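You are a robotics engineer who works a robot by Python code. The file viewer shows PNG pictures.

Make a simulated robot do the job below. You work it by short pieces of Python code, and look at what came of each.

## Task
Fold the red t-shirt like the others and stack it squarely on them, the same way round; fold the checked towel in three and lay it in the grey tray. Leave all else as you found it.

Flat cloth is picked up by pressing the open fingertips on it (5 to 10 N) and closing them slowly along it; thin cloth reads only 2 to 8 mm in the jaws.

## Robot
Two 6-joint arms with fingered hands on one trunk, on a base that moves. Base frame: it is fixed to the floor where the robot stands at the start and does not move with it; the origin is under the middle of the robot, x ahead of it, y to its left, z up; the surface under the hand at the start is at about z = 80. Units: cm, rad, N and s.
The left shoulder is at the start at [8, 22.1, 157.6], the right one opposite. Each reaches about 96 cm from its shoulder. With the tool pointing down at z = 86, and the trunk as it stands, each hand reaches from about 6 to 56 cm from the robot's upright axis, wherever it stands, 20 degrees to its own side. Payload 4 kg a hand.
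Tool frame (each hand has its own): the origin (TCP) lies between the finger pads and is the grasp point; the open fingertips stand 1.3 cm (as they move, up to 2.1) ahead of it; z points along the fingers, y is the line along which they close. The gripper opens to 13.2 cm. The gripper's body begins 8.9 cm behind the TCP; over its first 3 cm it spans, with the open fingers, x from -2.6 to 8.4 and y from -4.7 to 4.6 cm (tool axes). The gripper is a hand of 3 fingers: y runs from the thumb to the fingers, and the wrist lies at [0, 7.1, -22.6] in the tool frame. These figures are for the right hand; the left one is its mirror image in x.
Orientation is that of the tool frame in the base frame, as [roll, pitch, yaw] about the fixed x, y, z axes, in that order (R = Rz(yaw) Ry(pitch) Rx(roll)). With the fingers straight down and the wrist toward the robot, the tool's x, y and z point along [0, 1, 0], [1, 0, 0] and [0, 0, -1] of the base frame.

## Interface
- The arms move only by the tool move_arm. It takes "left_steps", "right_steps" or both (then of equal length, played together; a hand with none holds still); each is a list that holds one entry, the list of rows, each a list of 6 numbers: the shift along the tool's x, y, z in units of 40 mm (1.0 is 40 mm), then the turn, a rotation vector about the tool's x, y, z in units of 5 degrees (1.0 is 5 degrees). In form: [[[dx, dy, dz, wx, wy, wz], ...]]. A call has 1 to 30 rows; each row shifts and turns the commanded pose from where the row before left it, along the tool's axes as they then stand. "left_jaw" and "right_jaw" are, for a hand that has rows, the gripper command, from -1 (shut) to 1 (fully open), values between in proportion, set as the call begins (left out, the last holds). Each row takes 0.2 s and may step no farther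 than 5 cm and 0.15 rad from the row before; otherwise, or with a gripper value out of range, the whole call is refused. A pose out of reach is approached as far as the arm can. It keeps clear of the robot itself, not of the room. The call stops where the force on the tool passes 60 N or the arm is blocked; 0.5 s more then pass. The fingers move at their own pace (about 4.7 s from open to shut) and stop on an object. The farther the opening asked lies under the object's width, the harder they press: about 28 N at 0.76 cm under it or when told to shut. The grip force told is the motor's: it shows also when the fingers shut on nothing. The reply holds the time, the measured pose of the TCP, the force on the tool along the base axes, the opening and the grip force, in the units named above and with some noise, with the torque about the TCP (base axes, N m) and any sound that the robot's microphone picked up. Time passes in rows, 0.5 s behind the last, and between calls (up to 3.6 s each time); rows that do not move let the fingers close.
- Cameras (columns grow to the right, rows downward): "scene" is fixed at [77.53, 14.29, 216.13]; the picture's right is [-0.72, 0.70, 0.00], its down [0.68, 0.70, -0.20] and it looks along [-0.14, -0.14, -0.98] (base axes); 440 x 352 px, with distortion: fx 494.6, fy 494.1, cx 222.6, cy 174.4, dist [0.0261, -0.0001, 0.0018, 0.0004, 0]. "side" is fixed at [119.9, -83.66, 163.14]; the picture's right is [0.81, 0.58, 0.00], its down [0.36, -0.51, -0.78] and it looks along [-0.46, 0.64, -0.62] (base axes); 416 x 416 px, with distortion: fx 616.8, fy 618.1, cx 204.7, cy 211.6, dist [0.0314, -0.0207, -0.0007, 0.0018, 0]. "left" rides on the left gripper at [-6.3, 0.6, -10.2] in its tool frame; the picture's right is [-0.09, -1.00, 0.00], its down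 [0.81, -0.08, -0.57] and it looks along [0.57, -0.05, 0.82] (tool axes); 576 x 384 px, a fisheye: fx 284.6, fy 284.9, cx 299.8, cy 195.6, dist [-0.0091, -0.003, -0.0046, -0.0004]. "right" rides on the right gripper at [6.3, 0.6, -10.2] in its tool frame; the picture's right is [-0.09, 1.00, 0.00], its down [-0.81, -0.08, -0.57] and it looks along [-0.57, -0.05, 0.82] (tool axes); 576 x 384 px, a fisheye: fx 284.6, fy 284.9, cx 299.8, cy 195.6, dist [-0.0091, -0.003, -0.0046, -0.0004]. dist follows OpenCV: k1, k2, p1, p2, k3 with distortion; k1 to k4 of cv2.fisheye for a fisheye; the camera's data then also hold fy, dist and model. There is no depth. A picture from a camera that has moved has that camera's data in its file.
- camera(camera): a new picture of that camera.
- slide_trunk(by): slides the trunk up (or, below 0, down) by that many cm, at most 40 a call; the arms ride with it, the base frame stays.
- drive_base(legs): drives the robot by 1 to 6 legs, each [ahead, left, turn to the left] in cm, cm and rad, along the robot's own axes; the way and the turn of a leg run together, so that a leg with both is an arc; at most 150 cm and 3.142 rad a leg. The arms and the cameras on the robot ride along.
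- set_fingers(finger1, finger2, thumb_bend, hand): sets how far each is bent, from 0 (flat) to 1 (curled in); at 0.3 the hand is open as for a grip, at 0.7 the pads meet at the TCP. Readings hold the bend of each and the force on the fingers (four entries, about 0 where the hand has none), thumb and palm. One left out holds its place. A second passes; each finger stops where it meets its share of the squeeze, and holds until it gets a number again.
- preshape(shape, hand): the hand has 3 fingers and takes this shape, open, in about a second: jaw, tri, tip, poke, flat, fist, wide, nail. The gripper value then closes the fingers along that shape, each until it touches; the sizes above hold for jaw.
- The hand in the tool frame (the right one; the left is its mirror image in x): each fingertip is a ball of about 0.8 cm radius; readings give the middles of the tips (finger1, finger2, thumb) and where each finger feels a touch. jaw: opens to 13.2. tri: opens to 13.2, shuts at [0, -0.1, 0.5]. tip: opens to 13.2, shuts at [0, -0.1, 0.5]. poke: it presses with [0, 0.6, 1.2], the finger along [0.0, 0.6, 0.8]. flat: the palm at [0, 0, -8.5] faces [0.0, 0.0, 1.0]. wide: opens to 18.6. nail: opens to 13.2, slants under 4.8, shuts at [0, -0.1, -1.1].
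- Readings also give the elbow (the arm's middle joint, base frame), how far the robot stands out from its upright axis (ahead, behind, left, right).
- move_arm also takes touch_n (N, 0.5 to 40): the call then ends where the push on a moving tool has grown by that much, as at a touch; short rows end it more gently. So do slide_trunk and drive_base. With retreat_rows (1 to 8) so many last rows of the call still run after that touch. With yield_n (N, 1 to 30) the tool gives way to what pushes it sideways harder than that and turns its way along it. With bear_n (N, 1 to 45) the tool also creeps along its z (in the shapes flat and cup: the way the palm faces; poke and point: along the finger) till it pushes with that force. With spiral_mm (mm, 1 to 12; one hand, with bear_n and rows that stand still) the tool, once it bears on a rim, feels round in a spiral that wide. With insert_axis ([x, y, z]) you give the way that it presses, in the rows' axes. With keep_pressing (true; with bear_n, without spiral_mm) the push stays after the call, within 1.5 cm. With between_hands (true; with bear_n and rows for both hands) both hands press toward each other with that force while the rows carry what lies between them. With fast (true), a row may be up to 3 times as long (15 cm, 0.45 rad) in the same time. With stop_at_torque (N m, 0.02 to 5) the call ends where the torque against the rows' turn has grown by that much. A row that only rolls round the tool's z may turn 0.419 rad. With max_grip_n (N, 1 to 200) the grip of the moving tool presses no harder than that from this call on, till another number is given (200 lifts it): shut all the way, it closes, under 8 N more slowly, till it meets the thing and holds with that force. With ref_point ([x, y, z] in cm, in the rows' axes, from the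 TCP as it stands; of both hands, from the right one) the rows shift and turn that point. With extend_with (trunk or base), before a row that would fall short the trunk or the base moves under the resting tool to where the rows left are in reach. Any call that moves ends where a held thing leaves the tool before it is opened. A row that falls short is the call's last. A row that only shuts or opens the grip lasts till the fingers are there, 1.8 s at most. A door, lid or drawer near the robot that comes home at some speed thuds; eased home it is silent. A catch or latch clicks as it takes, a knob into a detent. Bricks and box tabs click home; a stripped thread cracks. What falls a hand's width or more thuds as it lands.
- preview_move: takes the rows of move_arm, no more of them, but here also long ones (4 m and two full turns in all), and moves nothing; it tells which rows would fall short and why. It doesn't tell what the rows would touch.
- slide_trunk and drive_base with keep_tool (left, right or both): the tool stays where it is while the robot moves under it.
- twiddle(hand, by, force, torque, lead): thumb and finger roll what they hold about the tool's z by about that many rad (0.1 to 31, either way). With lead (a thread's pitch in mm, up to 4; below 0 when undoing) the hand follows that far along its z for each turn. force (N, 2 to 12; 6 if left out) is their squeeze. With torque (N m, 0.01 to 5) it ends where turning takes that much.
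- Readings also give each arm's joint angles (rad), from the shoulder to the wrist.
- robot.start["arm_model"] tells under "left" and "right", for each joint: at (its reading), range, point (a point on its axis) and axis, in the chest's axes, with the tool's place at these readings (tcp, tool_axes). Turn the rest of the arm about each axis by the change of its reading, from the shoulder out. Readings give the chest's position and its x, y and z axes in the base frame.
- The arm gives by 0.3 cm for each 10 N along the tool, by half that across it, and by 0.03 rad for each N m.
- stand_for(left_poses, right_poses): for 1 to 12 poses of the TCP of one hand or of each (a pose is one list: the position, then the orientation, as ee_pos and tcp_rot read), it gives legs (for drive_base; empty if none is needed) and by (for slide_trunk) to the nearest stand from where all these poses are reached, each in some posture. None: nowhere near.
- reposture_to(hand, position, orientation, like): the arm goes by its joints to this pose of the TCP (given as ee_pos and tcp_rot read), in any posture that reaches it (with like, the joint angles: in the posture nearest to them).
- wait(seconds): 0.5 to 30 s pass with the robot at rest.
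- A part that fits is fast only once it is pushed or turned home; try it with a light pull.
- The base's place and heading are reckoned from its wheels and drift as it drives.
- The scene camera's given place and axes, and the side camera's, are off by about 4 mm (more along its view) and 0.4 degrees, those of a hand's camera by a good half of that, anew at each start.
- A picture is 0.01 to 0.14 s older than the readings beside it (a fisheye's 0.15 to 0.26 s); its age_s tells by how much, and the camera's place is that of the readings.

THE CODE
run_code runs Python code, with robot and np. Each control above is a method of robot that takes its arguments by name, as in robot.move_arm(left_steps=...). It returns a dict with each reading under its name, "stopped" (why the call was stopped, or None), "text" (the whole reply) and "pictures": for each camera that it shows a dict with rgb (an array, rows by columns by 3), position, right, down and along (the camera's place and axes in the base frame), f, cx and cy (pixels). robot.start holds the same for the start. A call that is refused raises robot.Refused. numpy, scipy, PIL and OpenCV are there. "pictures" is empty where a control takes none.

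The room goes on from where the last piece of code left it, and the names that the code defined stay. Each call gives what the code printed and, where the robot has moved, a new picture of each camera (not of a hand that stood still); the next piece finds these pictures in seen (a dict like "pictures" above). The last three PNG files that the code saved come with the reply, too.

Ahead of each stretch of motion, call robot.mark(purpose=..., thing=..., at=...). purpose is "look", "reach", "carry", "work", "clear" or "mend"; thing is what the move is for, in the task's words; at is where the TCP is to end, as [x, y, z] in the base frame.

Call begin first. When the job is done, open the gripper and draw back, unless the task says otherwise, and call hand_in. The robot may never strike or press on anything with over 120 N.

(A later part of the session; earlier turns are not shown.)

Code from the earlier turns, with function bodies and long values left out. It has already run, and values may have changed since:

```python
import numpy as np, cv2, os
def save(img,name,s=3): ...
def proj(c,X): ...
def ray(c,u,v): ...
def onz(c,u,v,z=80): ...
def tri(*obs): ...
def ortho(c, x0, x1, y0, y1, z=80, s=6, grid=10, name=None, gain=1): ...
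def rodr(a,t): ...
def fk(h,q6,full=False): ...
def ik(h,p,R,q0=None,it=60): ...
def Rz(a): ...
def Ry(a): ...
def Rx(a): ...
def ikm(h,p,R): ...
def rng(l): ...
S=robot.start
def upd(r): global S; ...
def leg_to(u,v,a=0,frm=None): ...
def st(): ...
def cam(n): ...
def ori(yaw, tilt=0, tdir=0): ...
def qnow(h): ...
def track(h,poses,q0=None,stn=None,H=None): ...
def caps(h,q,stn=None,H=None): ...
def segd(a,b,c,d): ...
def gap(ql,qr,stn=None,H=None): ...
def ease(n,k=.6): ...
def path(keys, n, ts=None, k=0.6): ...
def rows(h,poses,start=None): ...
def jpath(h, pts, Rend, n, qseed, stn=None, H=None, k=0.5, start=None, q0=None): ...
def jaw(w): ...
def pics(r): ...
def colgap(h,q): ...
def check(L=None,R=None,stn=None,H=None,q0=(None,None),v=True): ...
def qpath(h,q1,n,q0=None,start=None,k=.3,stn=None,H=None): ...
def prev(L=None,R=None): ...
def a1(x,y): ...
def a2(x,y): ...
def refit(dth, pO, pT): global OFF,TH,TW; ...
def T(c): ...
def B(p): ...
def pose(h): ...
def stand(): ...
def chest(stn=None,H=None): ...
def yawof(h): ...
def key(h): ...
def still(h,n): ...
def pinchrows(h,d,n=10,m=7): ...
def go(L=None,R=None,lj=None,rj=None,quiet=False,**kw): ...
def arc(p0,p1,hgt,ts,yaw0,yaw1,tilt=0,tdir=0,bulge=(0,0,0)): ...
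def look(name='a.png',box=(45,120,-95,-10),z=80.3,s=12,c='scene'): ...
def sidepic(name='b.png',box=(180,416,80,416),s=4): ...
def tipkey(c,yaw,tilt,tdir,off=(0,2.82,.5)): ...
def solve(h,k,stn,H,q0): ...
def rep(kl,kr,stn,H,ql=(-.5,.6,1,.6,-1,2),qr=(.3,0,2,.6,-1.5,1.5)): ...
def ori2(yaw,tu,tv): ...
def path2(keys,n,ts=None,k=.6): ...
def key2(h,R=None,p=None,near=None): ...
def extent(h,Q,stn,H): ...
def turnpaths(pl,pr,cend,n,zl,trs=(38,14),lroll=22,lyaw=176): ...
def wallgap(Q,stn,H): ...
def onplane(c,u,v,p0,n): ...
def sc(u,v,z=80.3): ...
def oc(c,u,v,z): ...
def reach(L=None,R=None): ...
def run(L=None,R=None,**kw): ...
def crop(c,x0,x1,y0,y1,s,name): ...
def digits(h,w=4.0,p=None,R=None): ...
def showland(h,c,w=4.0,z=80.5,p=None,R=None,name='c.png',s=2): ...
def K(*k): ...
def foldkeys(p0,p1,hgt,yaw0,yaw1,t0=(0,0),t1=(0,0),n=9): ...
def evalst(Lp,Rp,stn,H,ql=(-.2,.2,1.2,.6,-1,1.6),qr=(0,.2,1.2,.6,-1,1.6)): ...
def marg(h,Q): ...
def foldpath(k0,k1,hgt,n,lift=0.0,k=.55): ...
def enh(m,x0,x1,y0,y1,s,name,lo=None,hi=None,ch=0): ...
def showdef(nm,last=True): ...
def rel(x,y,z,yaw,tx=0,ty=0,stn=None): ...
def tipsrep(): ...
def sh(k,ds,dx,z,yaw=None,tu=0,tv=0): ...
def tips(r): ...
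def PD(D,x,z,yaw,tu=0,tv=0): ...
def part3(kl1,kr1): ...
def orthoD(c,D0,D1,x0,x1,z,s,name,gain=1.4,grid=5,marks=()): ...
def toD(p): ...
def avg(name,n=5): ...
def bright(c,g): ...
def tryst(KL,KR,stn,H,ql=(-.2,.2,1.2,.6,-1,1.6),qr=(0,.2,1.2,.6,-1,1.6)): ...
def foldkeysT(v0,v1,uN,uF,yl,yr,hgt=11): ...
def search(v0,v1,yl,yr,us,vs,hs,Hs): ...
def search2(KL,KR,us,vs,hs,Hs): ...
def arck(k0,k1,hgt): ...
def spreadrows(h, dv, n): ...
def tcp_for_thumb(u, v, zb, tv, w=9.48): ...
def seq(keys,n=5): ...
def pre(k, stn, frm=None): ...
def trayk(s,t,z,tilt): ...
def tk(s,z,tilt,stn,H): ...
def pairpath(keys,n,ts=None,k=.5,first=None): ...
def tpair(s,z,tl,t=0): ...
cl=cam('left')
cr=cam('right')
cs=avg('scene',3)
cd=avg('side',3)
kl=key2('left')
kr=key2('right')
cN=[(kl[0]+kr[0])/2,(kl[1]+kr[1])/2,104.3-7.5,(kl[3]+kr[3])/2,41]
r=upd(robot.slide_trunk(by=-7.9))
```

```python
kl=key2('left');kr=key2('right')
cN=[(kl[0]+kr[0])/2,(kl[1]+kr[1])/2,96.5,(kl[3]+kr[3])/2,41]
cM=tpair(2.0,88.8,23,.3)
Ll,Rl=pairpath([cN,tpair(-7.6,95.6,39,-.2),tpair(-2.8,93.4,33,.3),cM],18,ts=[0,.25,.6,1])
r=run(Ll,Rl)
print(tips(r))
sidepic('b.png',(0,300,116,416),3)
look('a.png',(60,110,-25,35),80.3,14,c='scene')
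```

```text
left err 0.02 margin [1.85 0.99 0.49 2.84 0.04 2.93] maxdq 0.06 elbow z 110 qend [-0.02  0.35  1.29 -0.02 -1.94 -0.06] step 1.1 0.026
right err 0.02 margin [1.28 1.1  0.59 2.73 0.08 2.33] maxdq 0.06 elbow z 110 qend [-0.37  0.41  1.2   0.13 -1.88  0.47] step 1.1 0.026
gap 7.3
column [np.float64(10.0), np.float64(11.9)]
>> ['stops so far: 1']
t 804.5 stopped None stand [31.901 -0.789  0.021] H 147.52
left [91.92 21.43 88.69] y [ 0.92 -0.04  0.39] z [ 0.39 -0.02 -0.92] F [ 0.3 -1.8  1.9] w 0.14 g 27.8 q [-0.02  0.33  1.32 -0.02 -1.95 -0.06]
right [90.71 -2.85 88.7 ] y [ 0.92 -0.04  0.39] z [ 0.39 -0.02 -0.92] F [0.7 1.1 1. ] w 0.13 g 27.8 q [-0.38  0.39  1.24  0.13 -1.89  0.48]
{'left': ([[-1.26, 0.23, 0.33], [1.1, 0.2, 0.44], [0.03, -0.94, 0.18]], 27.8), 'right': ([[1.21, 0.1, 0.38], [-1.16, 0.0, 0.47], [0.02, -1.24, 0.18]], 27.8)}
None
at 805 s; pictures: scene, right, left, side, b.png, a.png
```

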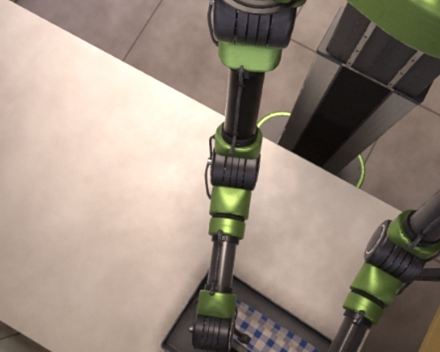

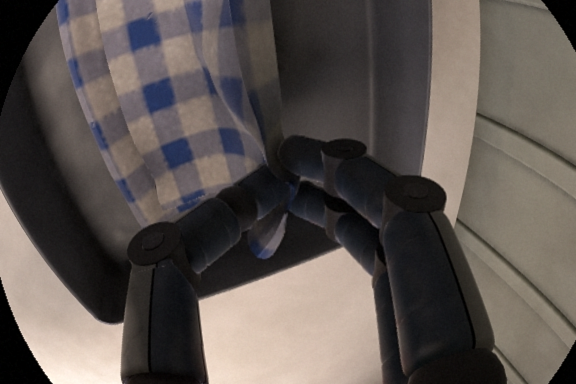

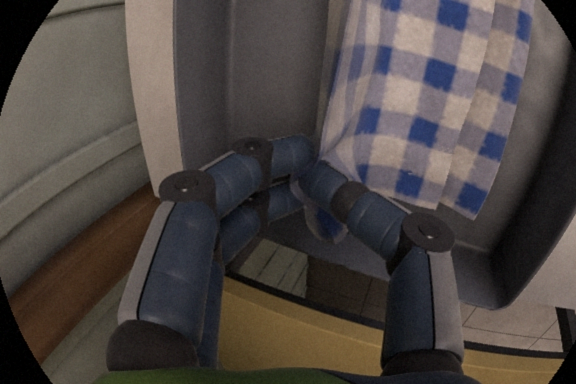

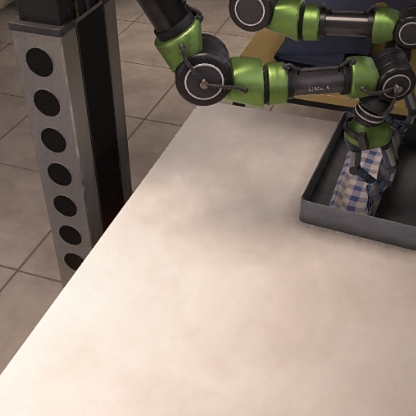

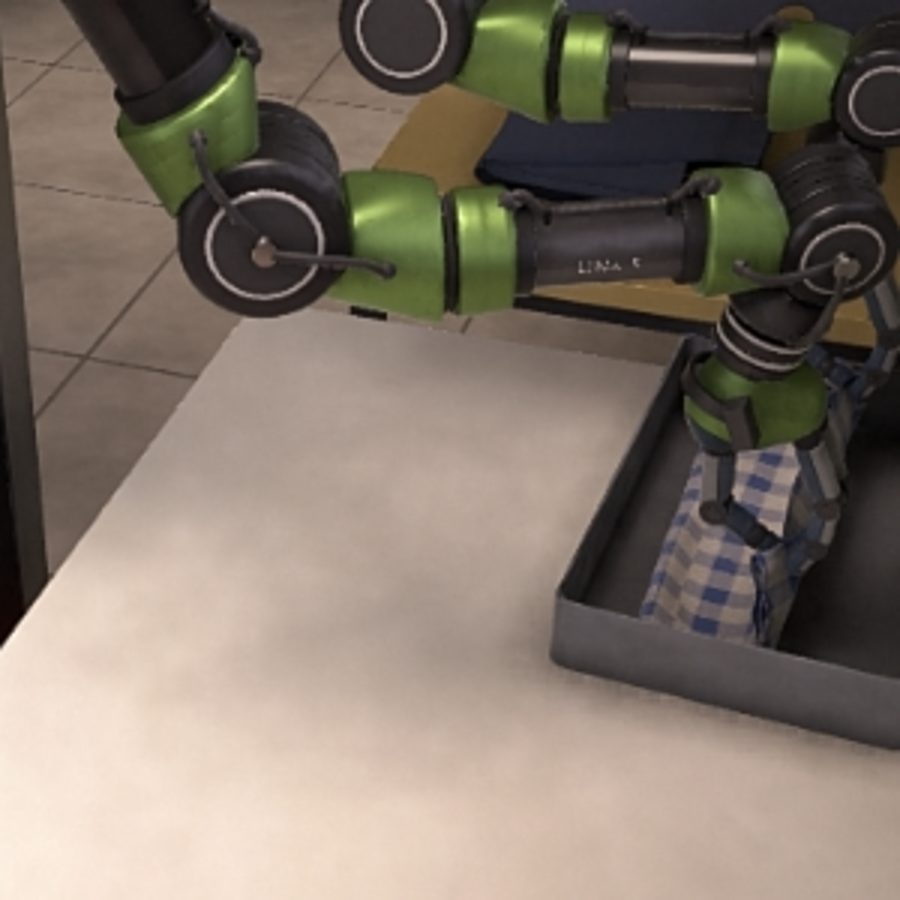

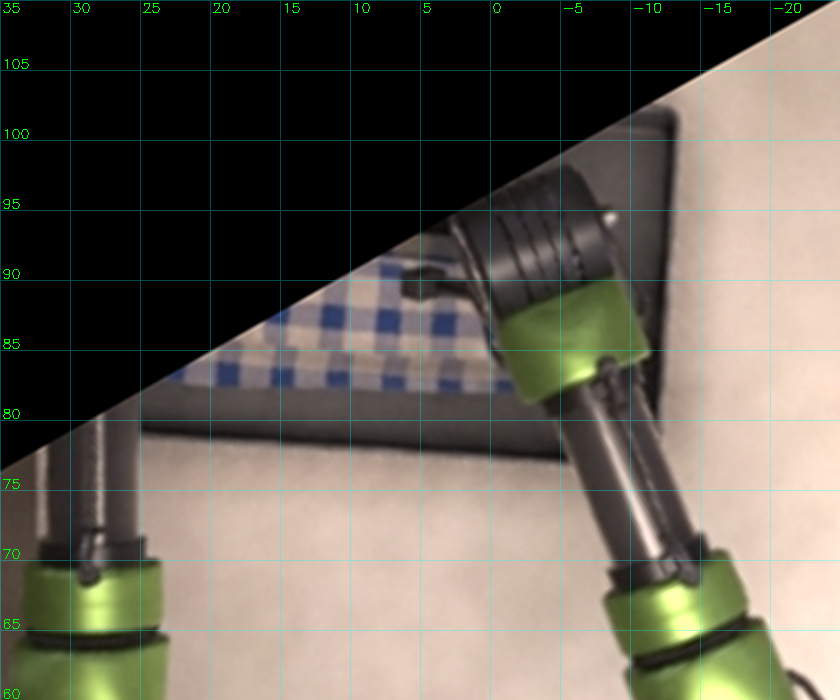

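```python
Ll,Rl=pairpath([cM,tpair(4.0,86.2,17,.3),tpair(5.1,83.4,12,.3)],10,k=.6)
r=run(Ll,Rl)
print(tips(r))
for h in ('left','right'):
    print(np.round(digits(h,7.2),1))
sidepic('b.png',(0,300,116,416),3)
cl=cam('left');cr=cam('right')
ortho(cl,72,108,2,36,z=81,s=22,grid=2,name='a.png',gain=1.8)
ortho(cr,72,108,-18,16,z=81,s=22,grid=2,name='c.png',gain=1.8)
```

```text
left err 0.01 margin [1.84 1.47 0.52 2.84 0.07 2.94] maxdq 0.1 elbow z 114 qend [-0.02  0.7   0.56 -0.02 -1.74 -0.05] step 0.8 0.026
right err 0.02 margin [1.5  1.34 0.28 2.68 0.13 2.54] maxdq 0.13 elbow z 115 qend [-0.32  0.82  0.31  0.18 -1.59  0.35] step 0.8 0.026
gap 7.3
column [np.float64(16.7), np.float64(16.1)]
>> ['stops so far: 1']
t 807.2 stopped None stand [31.901 -0.789  0.021] H 147.52
left [95.09 21.2  83.46] y [ 0.98 -0.05  0.21] z [ 0.21 -0.01 -0.98] F [-0.2 -1.   1.8] w 0.13 g 28.7 q [-0.02  0.65  0.65 -0.02 -1.78 -0.05]
right [93.97 -2.89 83.29] y [ 0.98 -0.05  0.21] z [ 0.21 -0.01 -0.98] F [-0.3  0.3  2.1] w 0.13 g 27.8 q [-0.32  0.77  0.43  0.18 -1.64  0.36]
{'left': ([[-1.26, 0.23, 0.33], [1.1, 0.2, 0.44], [0.03, -0.94, 0.18]], 28.7), 'right': ([[1.21, 0.1, 0.38], [-1.16, 0.0, 0.47], [0.02, -1.24, 0.18]], 27.8)}
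None
[[99.6 22.2 83.9]
 [99.5 19.8 83.9]
 [90.8 21.4 82.1]]
[[98.5 -1.9 83.7]
 [98.4 -4.3 83.7]
 [89.7 -2.7 82. ]]
at 807 s; pictures: scene, right, left, side, b.png, a.png, c.png
```

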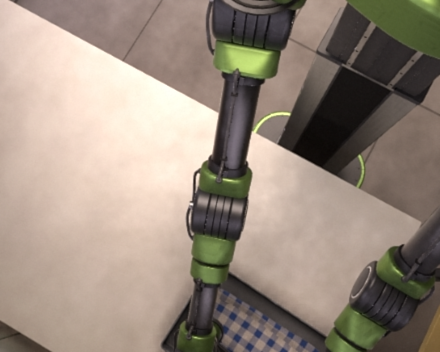

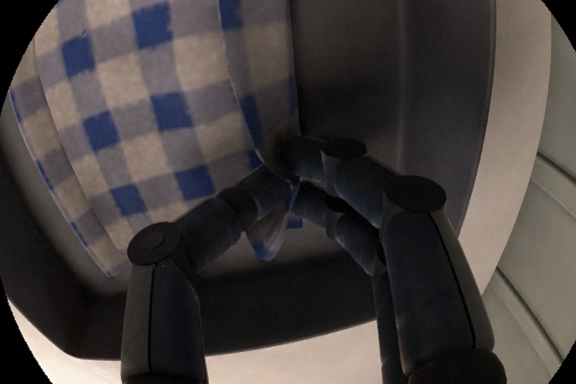

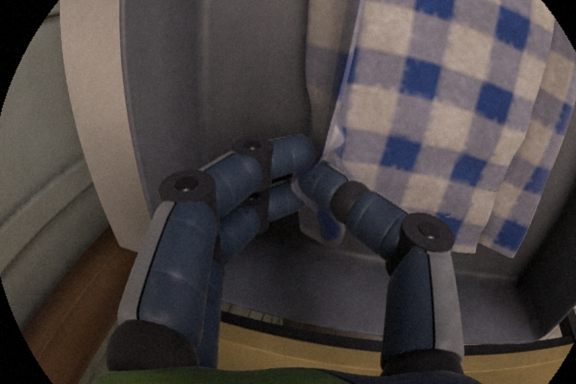

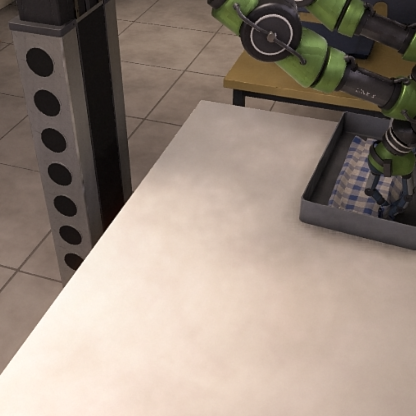

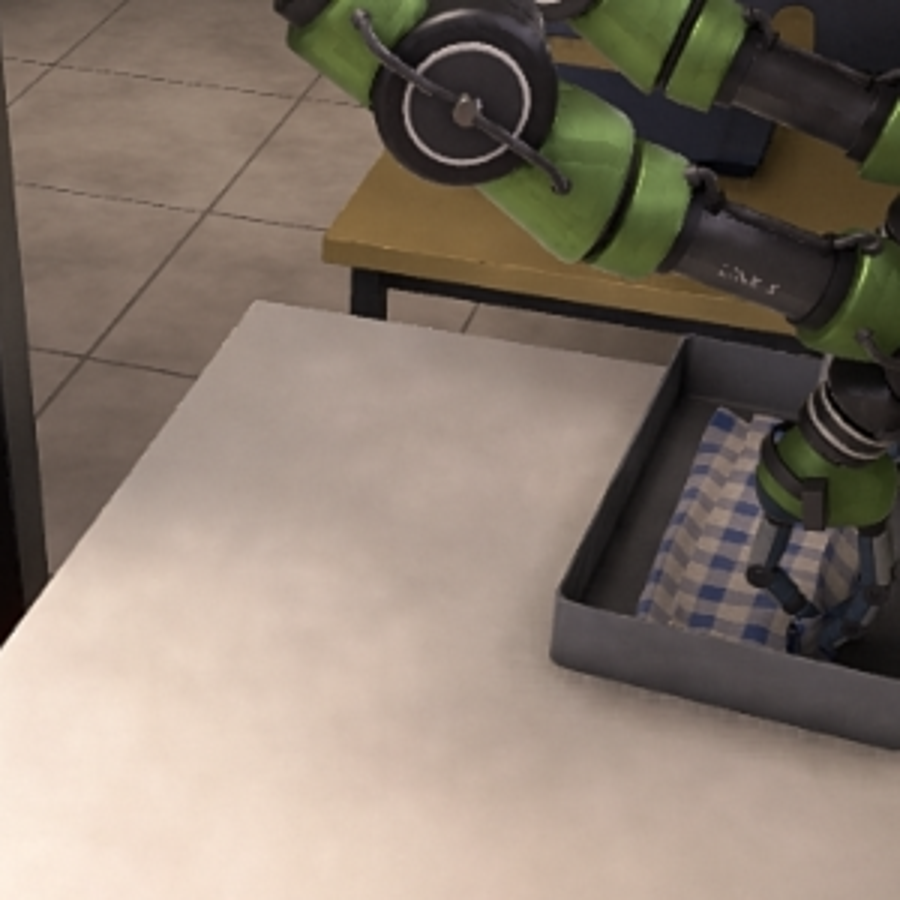

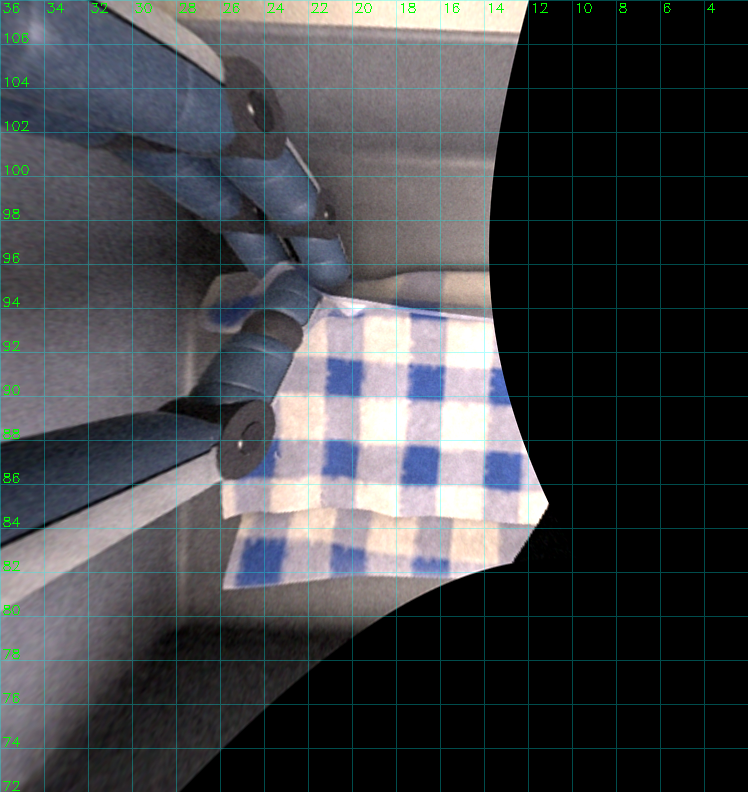

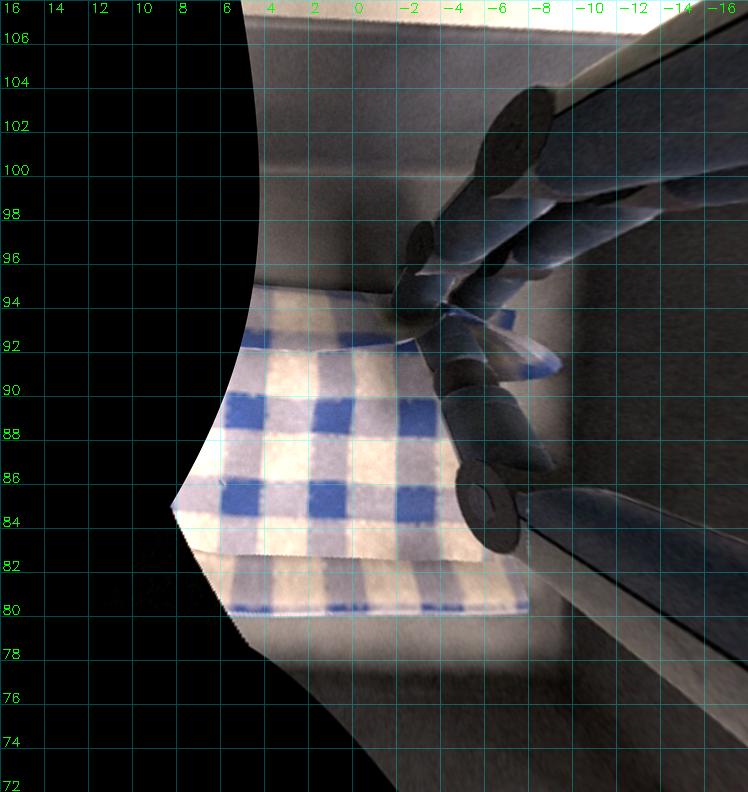

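```python
robot.mark(purpose='clear',thing='checked towel',at=B([88,21,98]))
r=go(still('left',9),still('right',9),lj=jaw(7.0),rj=jaw(7.0))
print(tips(r))
sidepic('b.png',(60,280,216,416),4)
cl=cam('left');cr=cam('right')
ortho(cl,72,108,2,36,z=81,s=22,grid=2,name='a.png',gain=1.8)
ortho(cr,72,108,-18,16,z=81,s=22,grid=2,name='c.png',gain=1.8)
```

```text
>> ['stops so far: 1']
t 810.2 stopped None stand [31.901 -0.789  0.021] H 147.52
left [95.1  21.23 83.42] y [ 0.98 -0.05  0.21] z [ 0.21 -0.01 -0.98] F [-0.2 -0.2  1. ] w 7.03 g 0.0 q [-0.02  0.65  0.65 -0.02 -1.78 -0.05]
right [93.99 -2.9  83.24] y [ 0.98 -0.05  0.21] z [ 0.21 -0.01 -0.98] F [ 0.6 -0.1  0.4] w 6.99 g 0.0 q [-0.32  0.77  0.42  0.18 -1.64  0.36]
{'left': ([[-1.15, 4.33, 0.57], [1.2, 4.27, 0.47], [-0.01, -4.57, 0.31]], 0.0), 'right': ([[1.19, 4.23, 0.47], [-1.15, 4.31, 0.57], [0.0, -4.48, 0.41]], 0.0)}
None
at 810 s; pictures: scene, right, left, side, b.png, a.png, c.png
```

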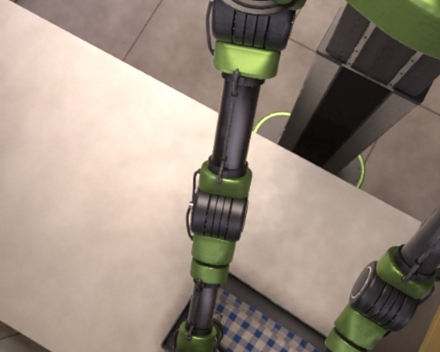

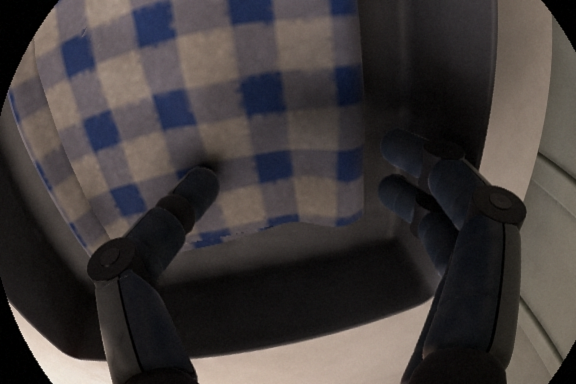

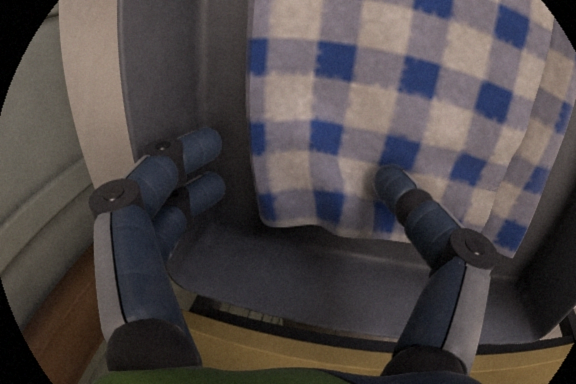

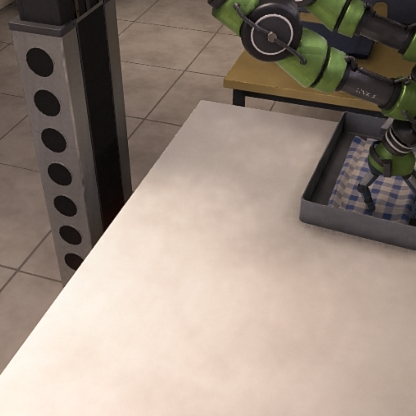

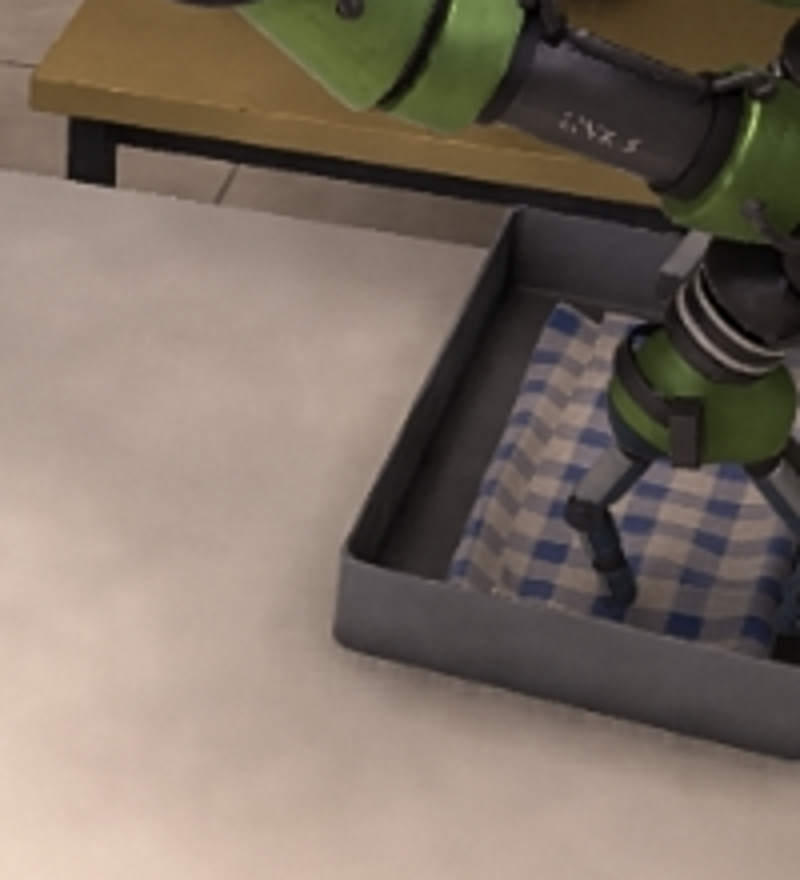

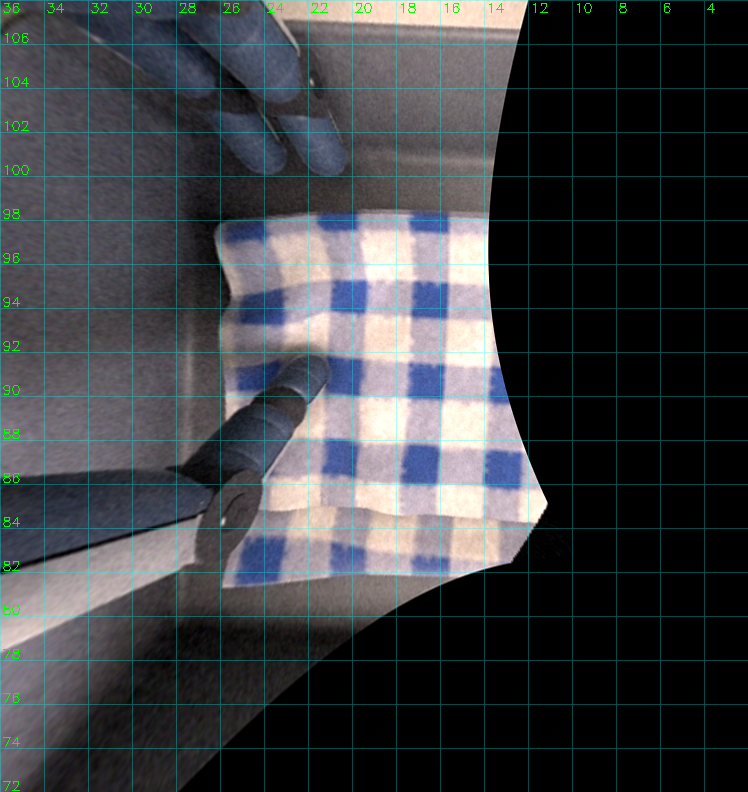

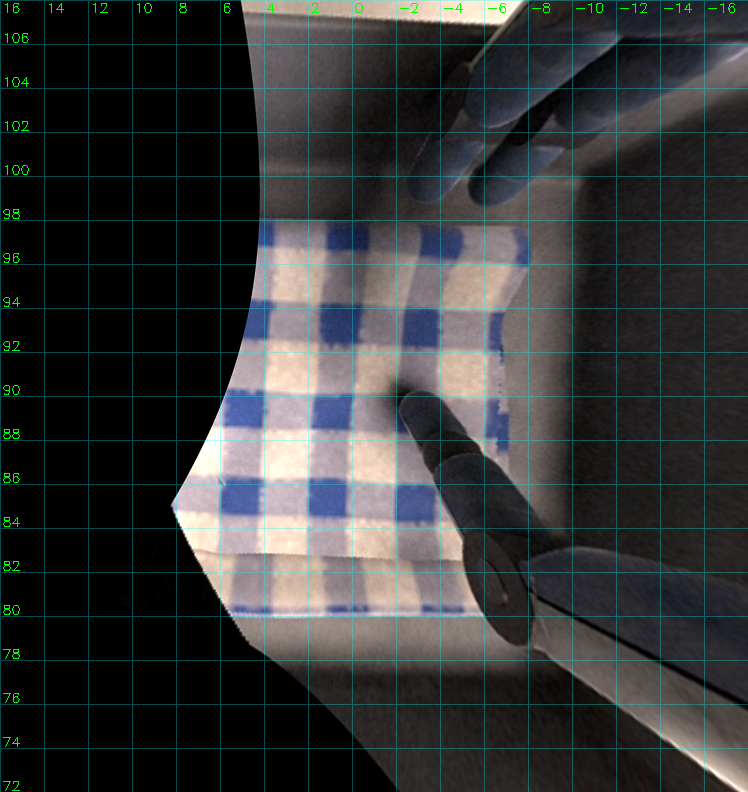

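```python
cE=tpair(5.1,83.4,12,.3)
cF=tpair(0,92.5,31,.3)
Ll,Rl=pairpath([cE,tpair(4.2,86.5,17,.3),cF],10,ts=[0,.38,1],k=.6)
r=run(Ll,Rl)
cl=cam('left');cr=cam('right')
ortho(cl,72,108,-4,36,z=81.3,s=20,grid=2,name='a.png',gain=1.8)
ortho(cr,72,108,-18,22,z=81.3,s=20,grid=2,name='c.png',gain=1.8)
sidepic('b.png',(60,280,216,416),4)
```

```text
left err 0.01 margin [1.84 1.35 0.6  2.84 0.05 2.93] maxdq 0.13 elbow z 112 qend [-0.01  0.2   1.59 -0.01 -1.95 -0.07] step 1.5 0.049
right err 0.01 margin [1.45 1.41 0.43 2.68 0.1  2.49] maxdq 0.14 elbow z 112 qend [-0.42  0.27  1.51  0.08 -1.91  0.52] step 1.5 0.049
gap 7.3
column [np.float64(15.0), np.float64(14.6)]
>> ['stops so far: 1']
t 812.7 stopped None stand [31.891 -0.785  0.021] H 147.52
left [89.96 21.59 92.54] y [ 0.86 -0.04  0.51] z [ 0.51 -0.03 -0.86] F [ 0.4 -0.1  1.2] w 7.03 g 0.1 q [-0.01  0.2   1.61 -0.01 -1.96 -0.07]
right [88.65 -2.73 92.67] y [ 0.86 -0.04  0.51] z [ 0.51 -0.02 -0.86] F [ 0.8  0.  -0.3] w 6.99 g 0.1 q [-0.42  0.26  1.53  0.08 -1.92  0.51]
at 813 s; pictures: scene, right, left, side, a.png, c.png, b.png
```

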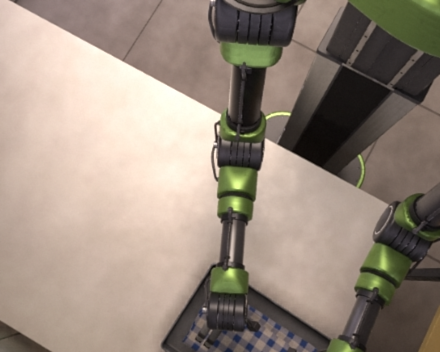

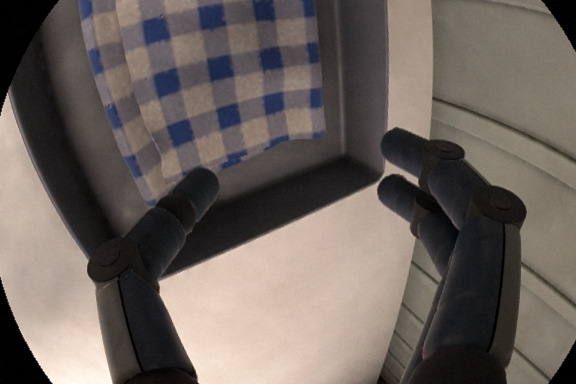

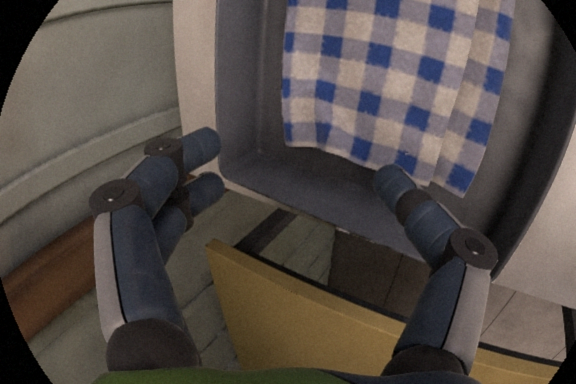

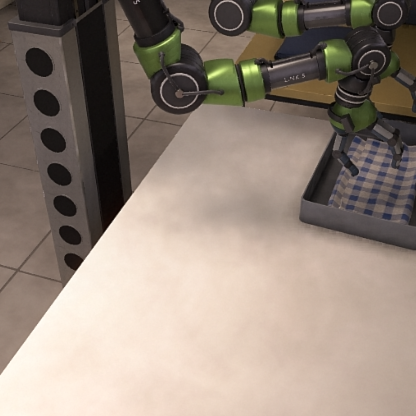

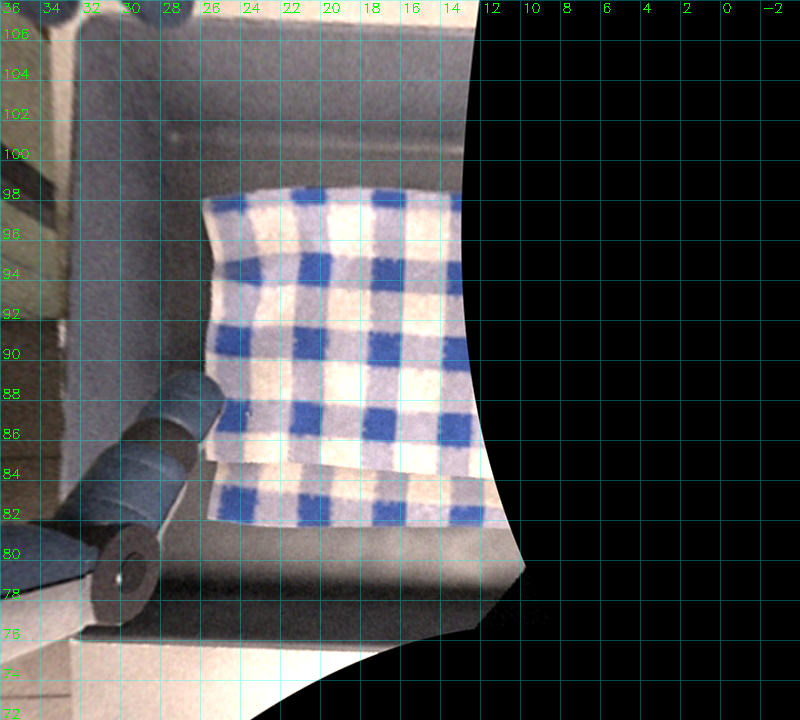

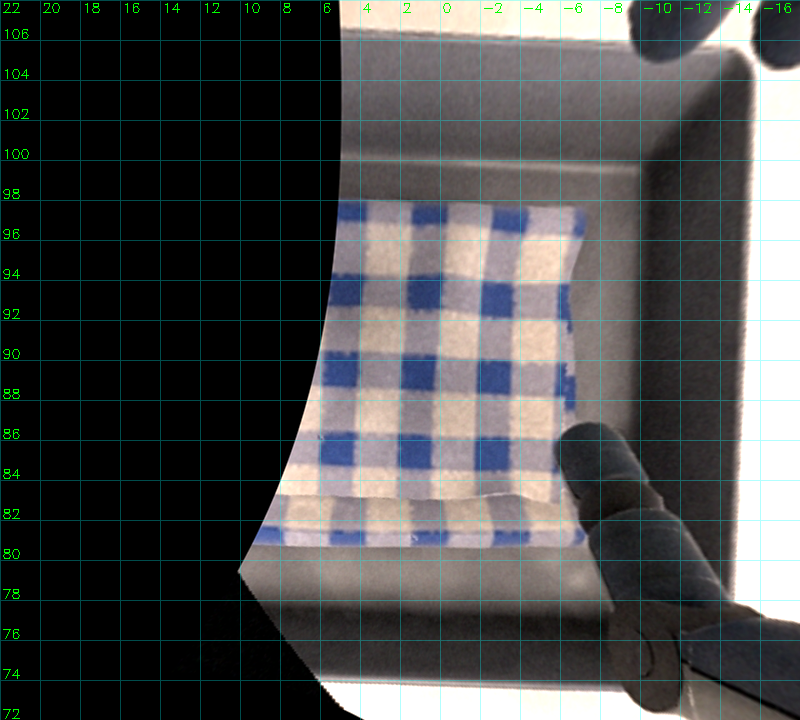

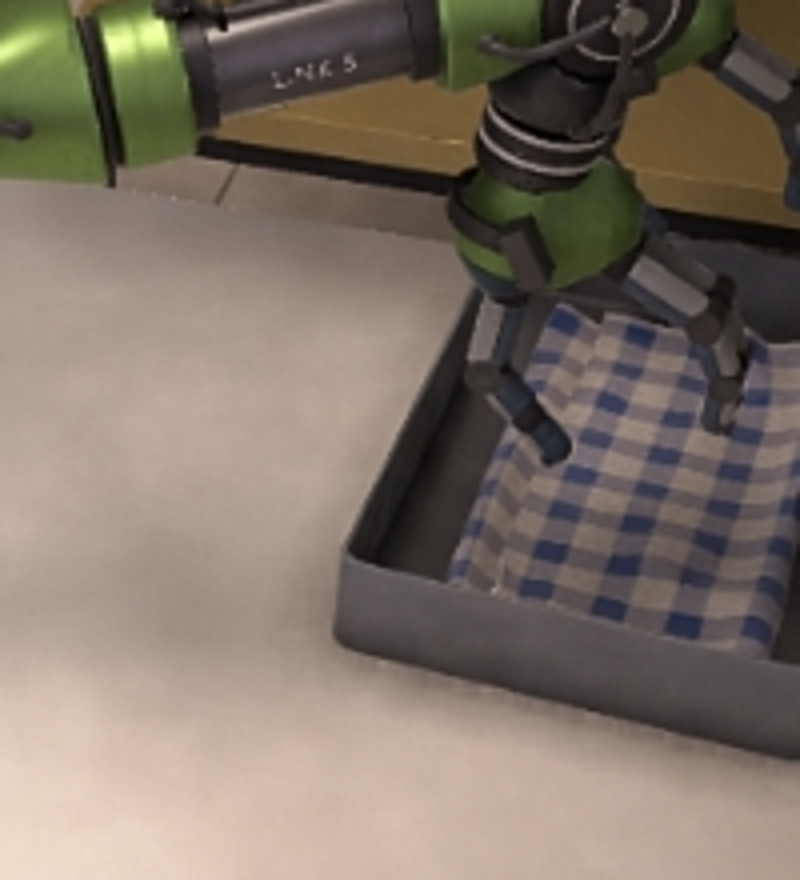

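```python
kl=key2('left');kr=key2('right')
robot.mark(purpose='clear',thing='checked towel',at=B([69,22,100]))
L=path2([kl,[81,21.8,96.5,-2,41,-1],[69,22,100,0,47,0]],14,k=.7)
R=path2([kr,[80.5,-7,96.5,-2,41,-1],[69,-15,100,0,47,0]],14,k=.7)
r=run(L,R,lj=1,rj=1)
r=upd(robot.wait(seconds=1.5)); st()
look('a.png',(60,110,-25,35),81.3,14,c='scene')
sidepic('b.png',(60,280,216,416),4)
```

```text
left err 0.01 margin [1.84 0.64 0.15 2.85 0.05 2.93] maxdq 0.09 elbow z 110 qend [ 0.02 -0.51  2.42  0.01 -1.78 -0.05] step 2.2 0.035
right err 0.01 margin [1.41 0.66 0.16 2.79 0.09 2.49] maxdq 0.09 elbow z 110 qend [-0.41 -0.49  2.4  -0.05 -1.8   0.42] step 2.4 0.036
gap 7.7
column [np.float64(3.4), np.float64(8.9)]
>> ['stops so far: 1']
t 816.6 stopped None stand [31.901 -0.789  0.021] H 147.52
left [ 68.9   21.91 100.04] y [0.68 0.01 0.73] z [ 0.73 -0.   -0.68] F [1.5 0.4 2.6] w 13.2 g 0.0 q [ 0.02 -0.52  2.42  0.01 -1.78 -0.04]
right [ 68.88 -15.04 100.07] y [ 0.68 -0.    0.73] z [ 0.73  0.   -0.68] F [1.  0.8 0.7] w 13.2 g 0.1 q [-0.41 -0.5   2.41 -0.05 -1.8   0.43]
t 818.1 stopped None stand [31.901 -0.789  0.021] H 147.52
left [ 68.94  21.92 100.01] y [0.68 0.01 0.73] z [ 0.73 -0.   -0.68] F [1.4 0.4 2.6] w 13.2 g 0.0 q [ 0.02 -0.52  2.42  0.01 -1.78 -0.04]
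right [ 68.89 -15.03 100.07] y [ 0.68 -0.    0.73] z [ 0.73  0.   -0.68] F [0.9 0.6 0.8] w 13.2 g 0.0 q [-0.41 -0.5   2.41 -0.05 -1.8   0.43]
at 818 s; pictures: scene, right, left, side, a.png, b.png
```

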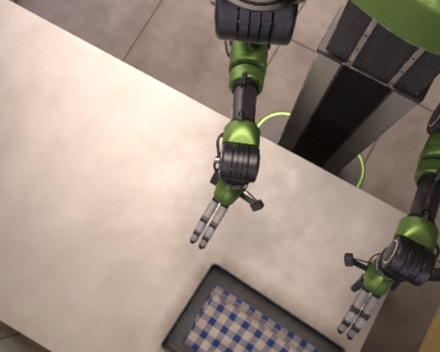

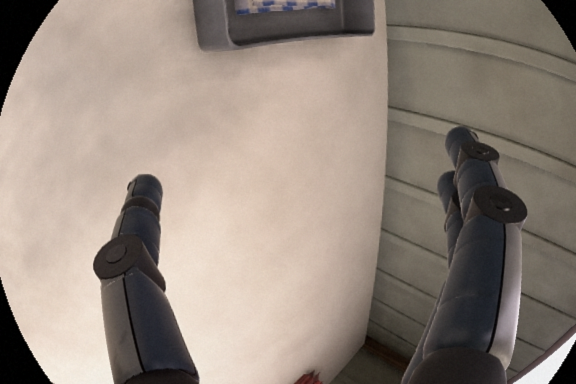

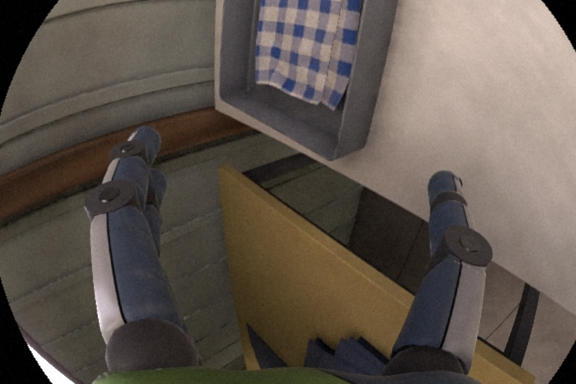

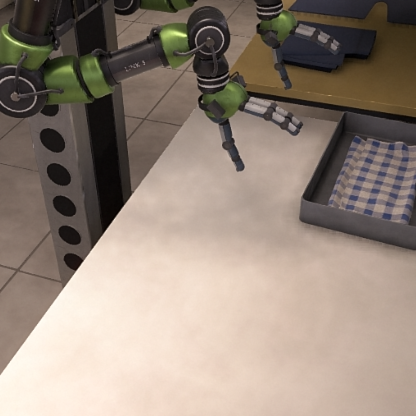

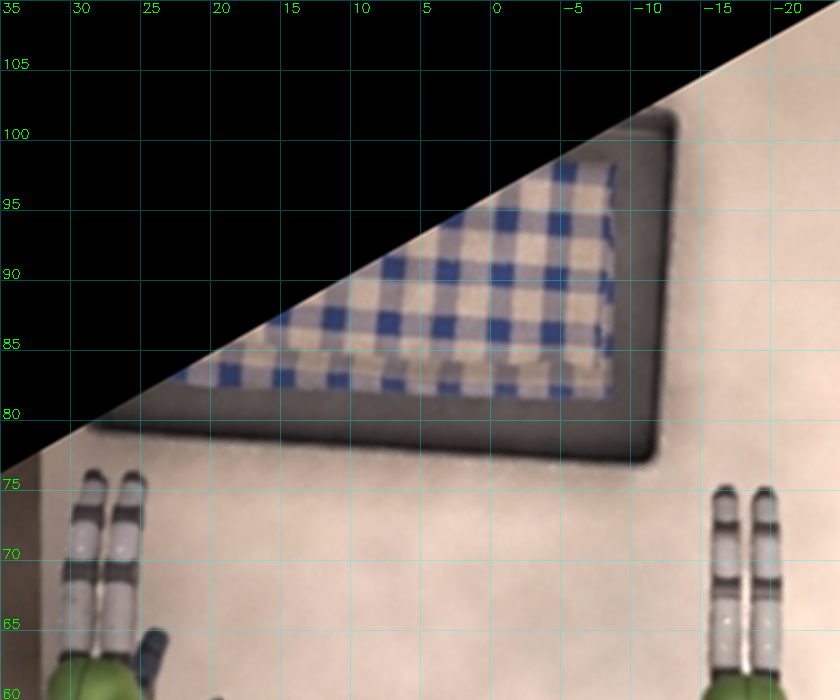

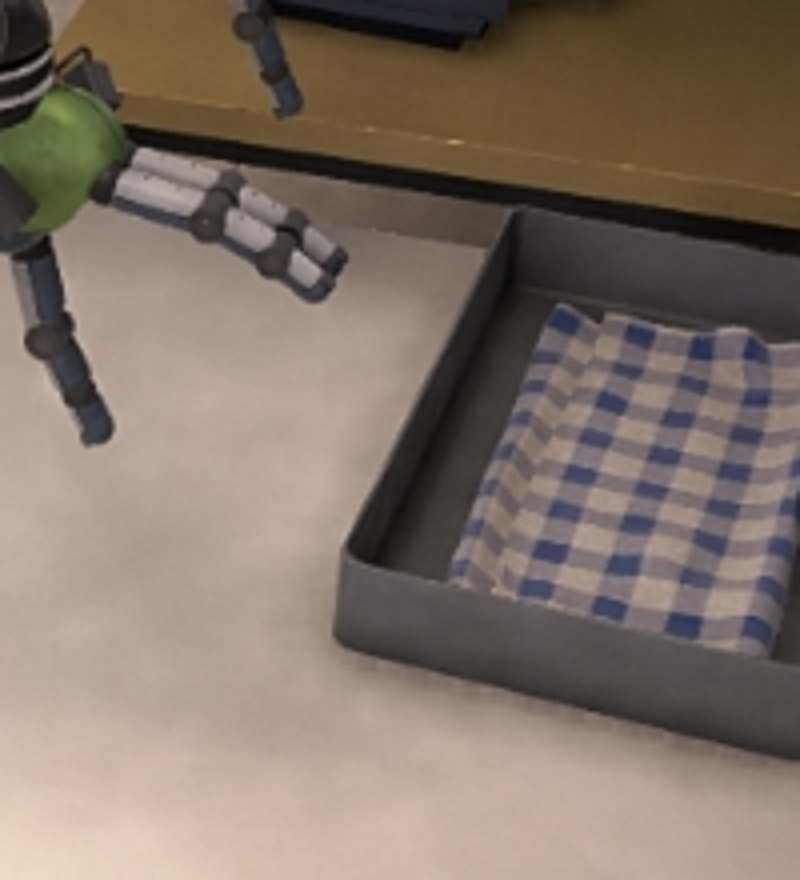

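Request:
hand_in()

```text
Handed in.
```

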